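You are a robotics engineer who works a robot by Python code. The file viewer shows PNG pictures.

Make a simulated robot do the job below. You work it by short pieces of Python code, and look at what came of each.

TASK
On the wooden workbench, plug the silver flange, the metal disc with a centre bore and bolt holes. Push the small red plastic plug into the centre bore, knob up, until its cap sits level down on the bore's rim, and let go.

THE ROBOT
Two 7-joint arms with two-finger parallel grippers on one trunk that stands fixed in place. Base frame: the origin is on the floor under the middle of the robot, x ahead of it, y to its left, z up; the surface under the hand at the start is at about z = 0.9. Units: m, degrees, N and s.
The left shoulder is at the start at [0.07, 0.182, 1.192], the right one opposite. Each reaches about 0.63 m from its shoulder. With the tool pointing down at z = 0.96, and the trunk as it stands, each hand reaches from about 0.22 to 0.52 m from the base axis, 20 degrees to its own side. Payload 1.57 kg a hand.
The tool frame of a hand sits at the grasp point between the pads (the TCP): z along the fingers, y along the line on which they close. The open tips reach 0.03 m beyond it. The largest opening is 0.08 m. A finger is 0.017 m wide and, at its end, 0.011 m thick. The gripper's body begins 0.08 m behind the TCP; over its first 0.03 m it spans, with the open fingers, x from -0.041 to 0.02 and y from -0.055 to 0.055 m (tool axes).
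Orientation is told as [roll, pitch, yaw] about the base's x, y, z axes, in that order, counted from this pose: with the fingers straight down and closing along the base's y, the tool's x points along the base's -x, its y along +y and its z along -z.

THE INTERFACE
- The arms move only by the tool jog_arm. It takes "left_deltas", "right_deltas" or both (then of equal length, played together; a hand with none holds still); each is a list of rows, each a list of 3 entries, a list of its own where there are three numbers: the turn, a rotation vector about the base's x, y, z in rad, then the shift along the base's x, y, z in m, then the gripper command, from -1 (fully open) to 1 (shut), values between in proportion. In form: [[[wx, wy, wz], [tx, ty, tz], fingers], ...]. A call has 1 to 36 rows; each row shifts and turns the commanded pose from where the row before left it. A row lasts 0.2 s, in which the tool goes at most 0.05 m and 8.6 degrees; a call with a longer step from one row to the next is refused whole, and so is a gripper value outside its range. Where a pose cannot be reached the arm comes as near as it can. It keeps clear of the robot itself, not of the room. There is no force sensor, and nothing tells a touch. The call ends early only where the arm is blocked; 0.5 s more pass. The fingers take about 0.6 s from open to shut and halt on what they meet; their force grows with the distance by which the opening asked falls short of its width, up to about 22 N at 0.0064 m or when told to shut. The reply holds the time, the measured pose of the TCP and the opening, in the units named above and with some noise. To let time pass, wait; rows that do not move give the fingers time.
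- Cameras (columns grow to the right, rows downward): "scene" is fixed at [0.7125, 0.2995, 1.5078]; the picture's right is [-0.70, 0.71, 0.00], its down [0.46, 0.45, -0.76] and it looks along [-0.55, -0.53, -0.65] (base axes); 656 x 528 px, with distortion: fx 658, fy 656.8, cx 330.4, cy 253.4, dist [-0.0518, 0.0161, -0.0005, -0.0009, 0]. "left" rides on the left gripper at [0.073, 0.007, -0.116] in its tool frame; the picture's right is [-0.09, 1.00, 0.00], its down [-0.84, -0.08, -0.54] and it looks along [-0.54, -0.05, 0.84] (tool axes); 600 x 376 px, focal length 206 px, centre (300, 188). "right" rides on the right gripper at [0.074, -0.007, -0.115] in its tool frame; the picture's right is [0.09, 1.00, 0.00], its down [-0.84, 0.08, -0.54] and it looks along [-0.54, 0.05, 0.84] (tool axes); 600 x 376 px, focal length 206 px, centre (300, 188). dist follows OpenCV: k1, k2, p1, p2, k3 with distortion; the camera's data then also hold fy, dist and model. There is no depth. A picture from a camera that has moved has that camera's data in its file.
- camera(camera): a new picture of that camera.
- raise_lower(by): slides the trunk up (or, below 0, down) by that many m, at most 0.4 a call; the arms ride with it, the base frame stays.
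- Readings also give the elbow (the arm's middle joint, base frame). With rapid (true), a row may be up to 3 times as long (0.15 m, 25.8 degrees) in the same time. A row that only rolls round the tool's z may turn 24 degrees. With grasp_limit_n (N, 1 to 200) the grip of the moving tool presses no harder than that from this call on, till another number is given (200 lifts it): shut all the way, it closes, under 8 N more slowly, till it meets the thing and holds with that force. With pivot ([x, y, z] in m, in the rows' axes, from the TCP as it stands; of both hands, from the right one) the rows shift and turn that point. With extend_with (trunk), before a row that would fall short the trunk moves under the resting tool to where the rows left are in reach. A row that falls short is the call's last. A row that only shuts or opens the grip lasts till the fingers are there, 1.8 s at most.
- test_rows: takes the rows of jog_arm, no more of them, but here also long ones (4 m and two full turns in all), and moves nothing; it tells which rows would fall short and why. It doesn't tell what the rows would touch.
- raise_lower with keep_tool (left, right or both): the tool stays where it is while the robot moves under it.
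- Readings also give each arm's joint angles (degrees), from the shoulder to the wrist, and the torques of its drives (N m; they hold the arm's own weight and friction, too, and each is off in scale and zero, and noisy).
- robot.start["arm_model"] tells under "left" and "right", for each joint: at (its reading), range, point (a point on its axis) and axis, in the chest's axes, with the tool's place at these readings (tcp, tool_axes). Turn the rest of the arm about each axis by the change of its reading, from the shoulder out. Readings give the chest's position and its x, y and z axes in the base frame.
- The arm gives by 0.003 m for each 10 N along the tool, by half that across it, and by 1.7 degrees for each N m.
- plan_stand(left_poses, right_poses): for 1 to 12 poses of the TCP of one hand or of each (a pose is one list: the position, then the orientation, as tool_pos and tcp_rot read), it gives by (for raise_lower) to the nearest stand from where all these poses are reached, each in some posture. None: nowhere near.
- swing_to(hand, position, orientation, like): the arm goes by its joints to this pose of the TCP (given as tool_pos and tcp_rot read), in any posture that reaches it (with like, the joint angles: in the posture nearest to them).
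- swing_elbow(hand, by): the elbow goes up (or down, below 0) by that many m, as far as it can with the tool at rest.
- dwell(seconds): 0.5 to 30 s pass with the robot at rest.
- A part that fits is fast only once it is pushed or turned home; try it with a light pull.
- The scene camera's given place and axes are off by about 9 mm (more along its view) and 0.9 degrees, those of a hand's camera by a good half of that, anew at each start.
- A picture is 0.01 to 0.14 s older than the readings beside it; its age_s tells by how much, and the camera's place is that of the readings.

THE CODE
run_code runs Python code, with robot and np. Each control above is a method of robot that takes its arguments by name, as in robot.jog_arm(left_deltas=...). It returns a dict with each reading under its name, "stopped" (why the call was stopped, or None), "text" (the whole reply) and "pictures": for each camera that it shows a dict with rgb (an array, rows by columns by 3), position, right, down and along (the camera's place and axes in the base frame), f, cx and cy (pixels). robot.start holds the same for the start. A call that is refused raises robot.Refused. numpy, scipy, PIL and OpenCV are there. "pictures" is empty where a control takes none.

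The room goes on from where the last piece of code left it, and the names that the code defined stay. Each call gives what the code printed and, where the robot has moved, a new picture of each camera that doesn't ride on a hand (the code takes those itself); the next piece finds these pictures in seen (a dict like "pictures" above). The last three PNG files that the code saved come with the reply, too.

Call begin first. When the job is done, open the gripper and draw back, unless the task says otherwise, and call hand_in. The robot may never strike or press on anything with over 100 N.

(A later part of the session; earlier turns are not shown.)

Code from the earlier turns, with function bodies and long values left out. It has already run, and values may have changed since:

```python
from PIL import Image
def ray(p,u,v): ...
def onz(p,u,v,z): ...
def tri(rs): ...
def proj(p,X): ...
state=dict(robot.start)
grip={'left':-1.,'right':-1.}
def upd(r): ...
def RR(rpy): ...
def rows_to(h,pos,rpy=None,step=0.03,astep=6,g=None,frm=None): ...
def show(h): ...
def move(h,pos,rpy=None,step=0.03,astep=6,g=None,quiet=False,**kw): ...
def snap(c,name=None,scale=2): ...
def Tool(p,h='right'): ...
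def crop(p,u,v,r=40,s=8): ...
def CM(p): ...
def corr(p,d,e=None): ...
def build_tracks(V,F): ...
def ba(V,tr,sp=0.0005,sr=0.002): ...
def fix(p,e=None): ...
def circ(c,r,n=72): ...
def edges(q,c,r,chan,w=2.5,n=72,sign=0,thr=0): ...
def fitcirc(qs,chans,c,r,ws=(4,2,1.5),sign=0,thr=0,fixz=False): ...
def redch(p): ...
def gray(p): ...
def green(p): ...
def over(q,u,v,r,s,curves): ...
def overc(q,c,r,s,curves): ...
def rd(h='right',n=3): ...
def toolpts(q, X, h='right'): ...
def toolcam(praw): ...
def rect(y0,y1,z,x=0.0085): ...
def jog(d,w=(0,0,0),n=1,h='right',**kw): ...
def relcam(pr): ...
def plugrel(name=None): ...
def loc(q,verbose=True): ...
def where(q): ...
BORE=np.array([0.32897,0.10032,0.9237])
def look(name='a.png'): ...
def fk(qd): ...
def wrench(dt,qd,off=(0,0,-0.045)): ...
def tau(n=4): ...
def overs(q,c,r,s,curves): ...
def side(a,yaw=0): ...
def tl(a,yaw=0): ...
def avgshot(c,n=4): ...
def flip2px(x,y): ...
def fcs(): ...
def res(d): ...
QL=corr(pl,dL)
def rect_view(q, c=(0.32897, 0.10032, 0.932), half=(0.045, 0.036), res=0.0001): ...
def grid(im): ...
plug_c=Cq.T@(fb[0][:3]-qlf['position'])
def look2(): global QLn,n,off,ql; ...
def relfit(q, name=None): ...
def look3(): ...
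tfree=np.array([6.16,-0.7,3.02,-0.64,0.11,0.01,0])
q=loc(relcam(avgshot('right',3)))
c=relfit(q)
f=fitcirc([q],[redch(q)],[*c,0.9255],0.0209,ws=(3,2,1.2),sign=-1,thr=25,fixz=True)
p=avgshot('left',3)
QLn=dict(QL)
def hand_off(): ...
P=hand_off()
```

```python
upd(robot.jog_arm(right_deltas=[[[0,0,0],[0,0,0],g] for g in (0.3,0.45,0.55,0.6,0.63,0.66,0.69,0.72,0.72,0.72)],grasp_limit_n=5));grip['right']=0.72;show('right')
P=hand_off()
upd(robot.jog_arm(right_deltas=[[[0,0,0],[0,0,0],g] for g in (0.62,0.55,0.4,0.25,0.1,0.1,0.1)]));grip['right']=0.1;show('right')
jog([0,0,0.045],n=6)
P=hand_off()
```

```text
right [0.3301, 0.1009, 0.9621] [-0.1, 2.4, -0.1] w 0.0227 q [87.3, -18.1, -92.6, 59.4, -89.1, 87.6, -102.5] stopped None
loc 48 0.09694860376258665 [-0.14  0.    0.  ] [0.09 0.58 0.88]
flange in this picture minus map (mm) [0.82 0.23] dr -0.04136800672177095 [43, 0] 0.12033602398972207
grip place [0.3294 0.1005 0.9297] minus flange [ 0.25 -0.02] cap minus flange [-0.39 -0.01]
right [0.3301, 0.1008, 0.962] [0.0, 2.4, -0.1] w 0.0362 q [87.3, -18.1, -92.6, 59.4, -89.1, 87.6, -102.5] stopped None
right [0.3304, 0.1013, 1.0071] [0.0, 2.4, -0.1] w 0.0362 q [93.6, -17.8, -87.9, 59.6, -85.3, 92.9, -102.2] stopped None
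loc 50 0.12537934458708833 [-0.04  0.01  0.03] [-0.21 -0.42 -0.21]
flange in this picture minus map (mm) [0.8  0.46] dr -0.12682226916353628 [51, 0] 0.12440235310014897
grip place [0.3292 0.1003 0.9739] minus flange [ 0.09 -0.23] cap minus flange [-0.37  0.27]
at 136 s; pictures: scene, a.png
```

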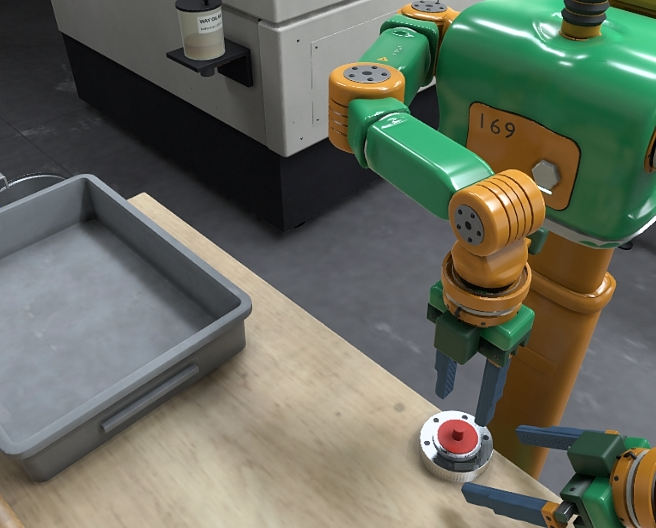

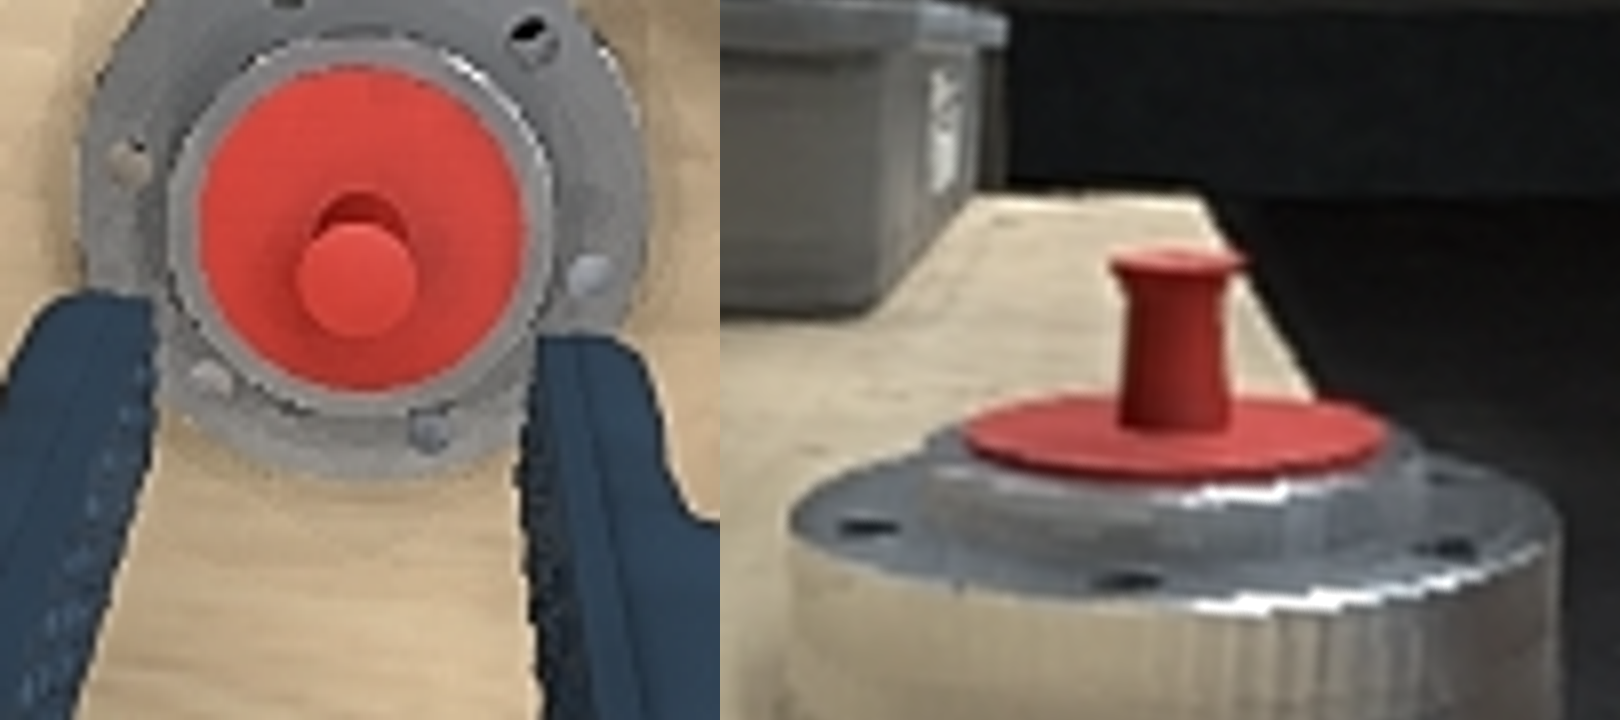

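```python
move('right',[0.33,0.08,1.06],[0,0,0],meas=True,g=-1.,grasp_limit_n=200)
move('right',[0.34,-0.10,1.09],[0,0,0],meas=True)
move('left',[0.33,0.21,0.99],side(50),meas=True,step=0.015)
move('left',[0.35,0.28,1.07],side(35),meas=True)
upd(robot.dwell(seconds=2))
s=snap('scene');r_=fix(snap('right'));l_=snap('left')
Image.fromarray(np.hstack([crop(s,457,440,45,6),overs(r_,BORE,30,9,[]),overs(l_,BORE,30,9,[])[::-1,::-1]])).save('a.png')
```

```text
right [0.3302, 0.0804, 1.0596] [0.0, 0.1, 0.1] w 0.08 q [101.1, -11.7, -82.6, 68.2, -81.8, 98.6, -98.9] stopped None
right [0.3389, -0.101, 1.0897] [0.0, 0.1, 0.1] w 0.08 q [106.0, 33.1, -82.4, 102.6, -73.1, 102.5, -107.8] stopped None
left [0.3311, 0.2107, 0.9891] [0.3, -50.4, -90.3] w 0.0799 q [94.3, 77.8, -113.1, 91.0, -35.4, 68.1, 82.6] stopped None
left [0.3495, 0.2774, 1.0719] [0.1, -34.9, -89.8] w 0.0799 q [112.2, 74.9, -105.0, 79.1, -50.8, 93.6, 97.4] stopped None
at 143 s; pictures: scene, a.png
```

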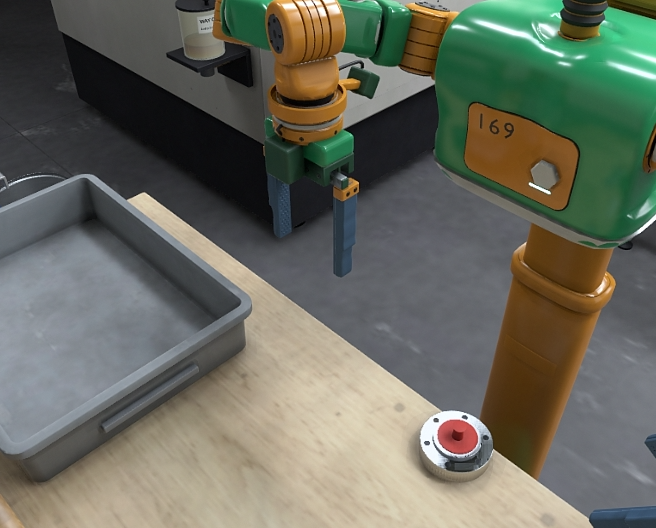

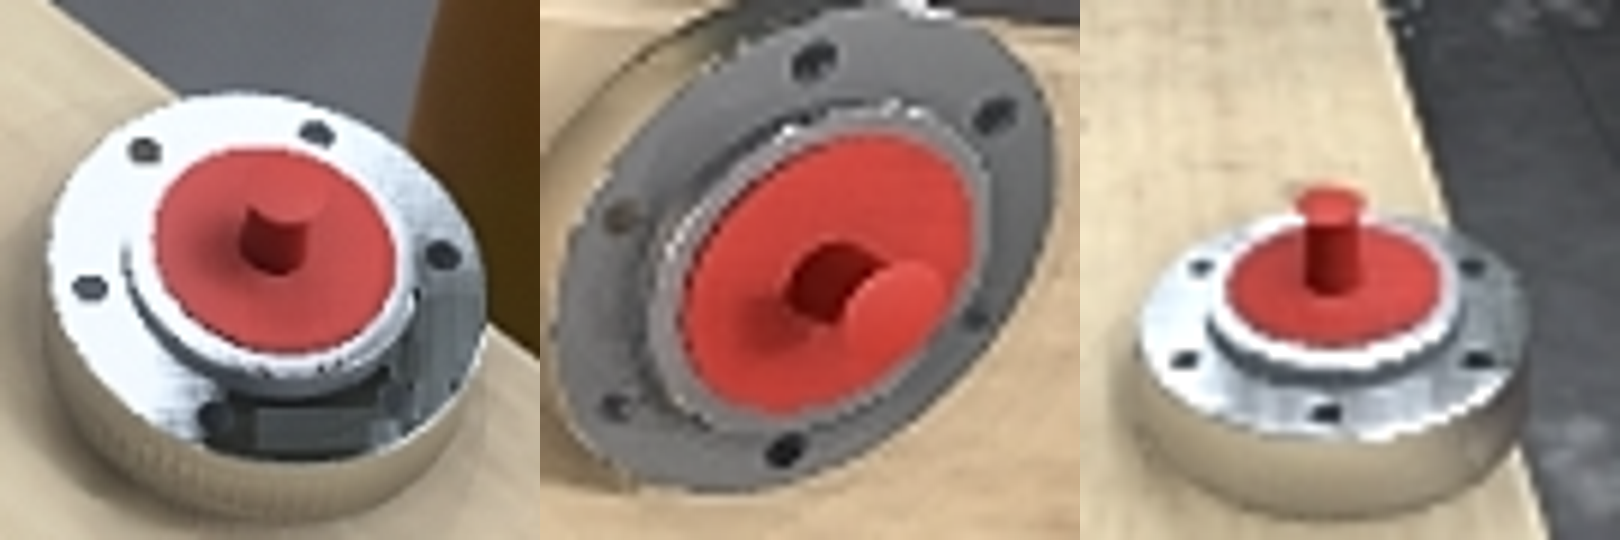

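Request:
hand_in()

```text
Handed in.
```

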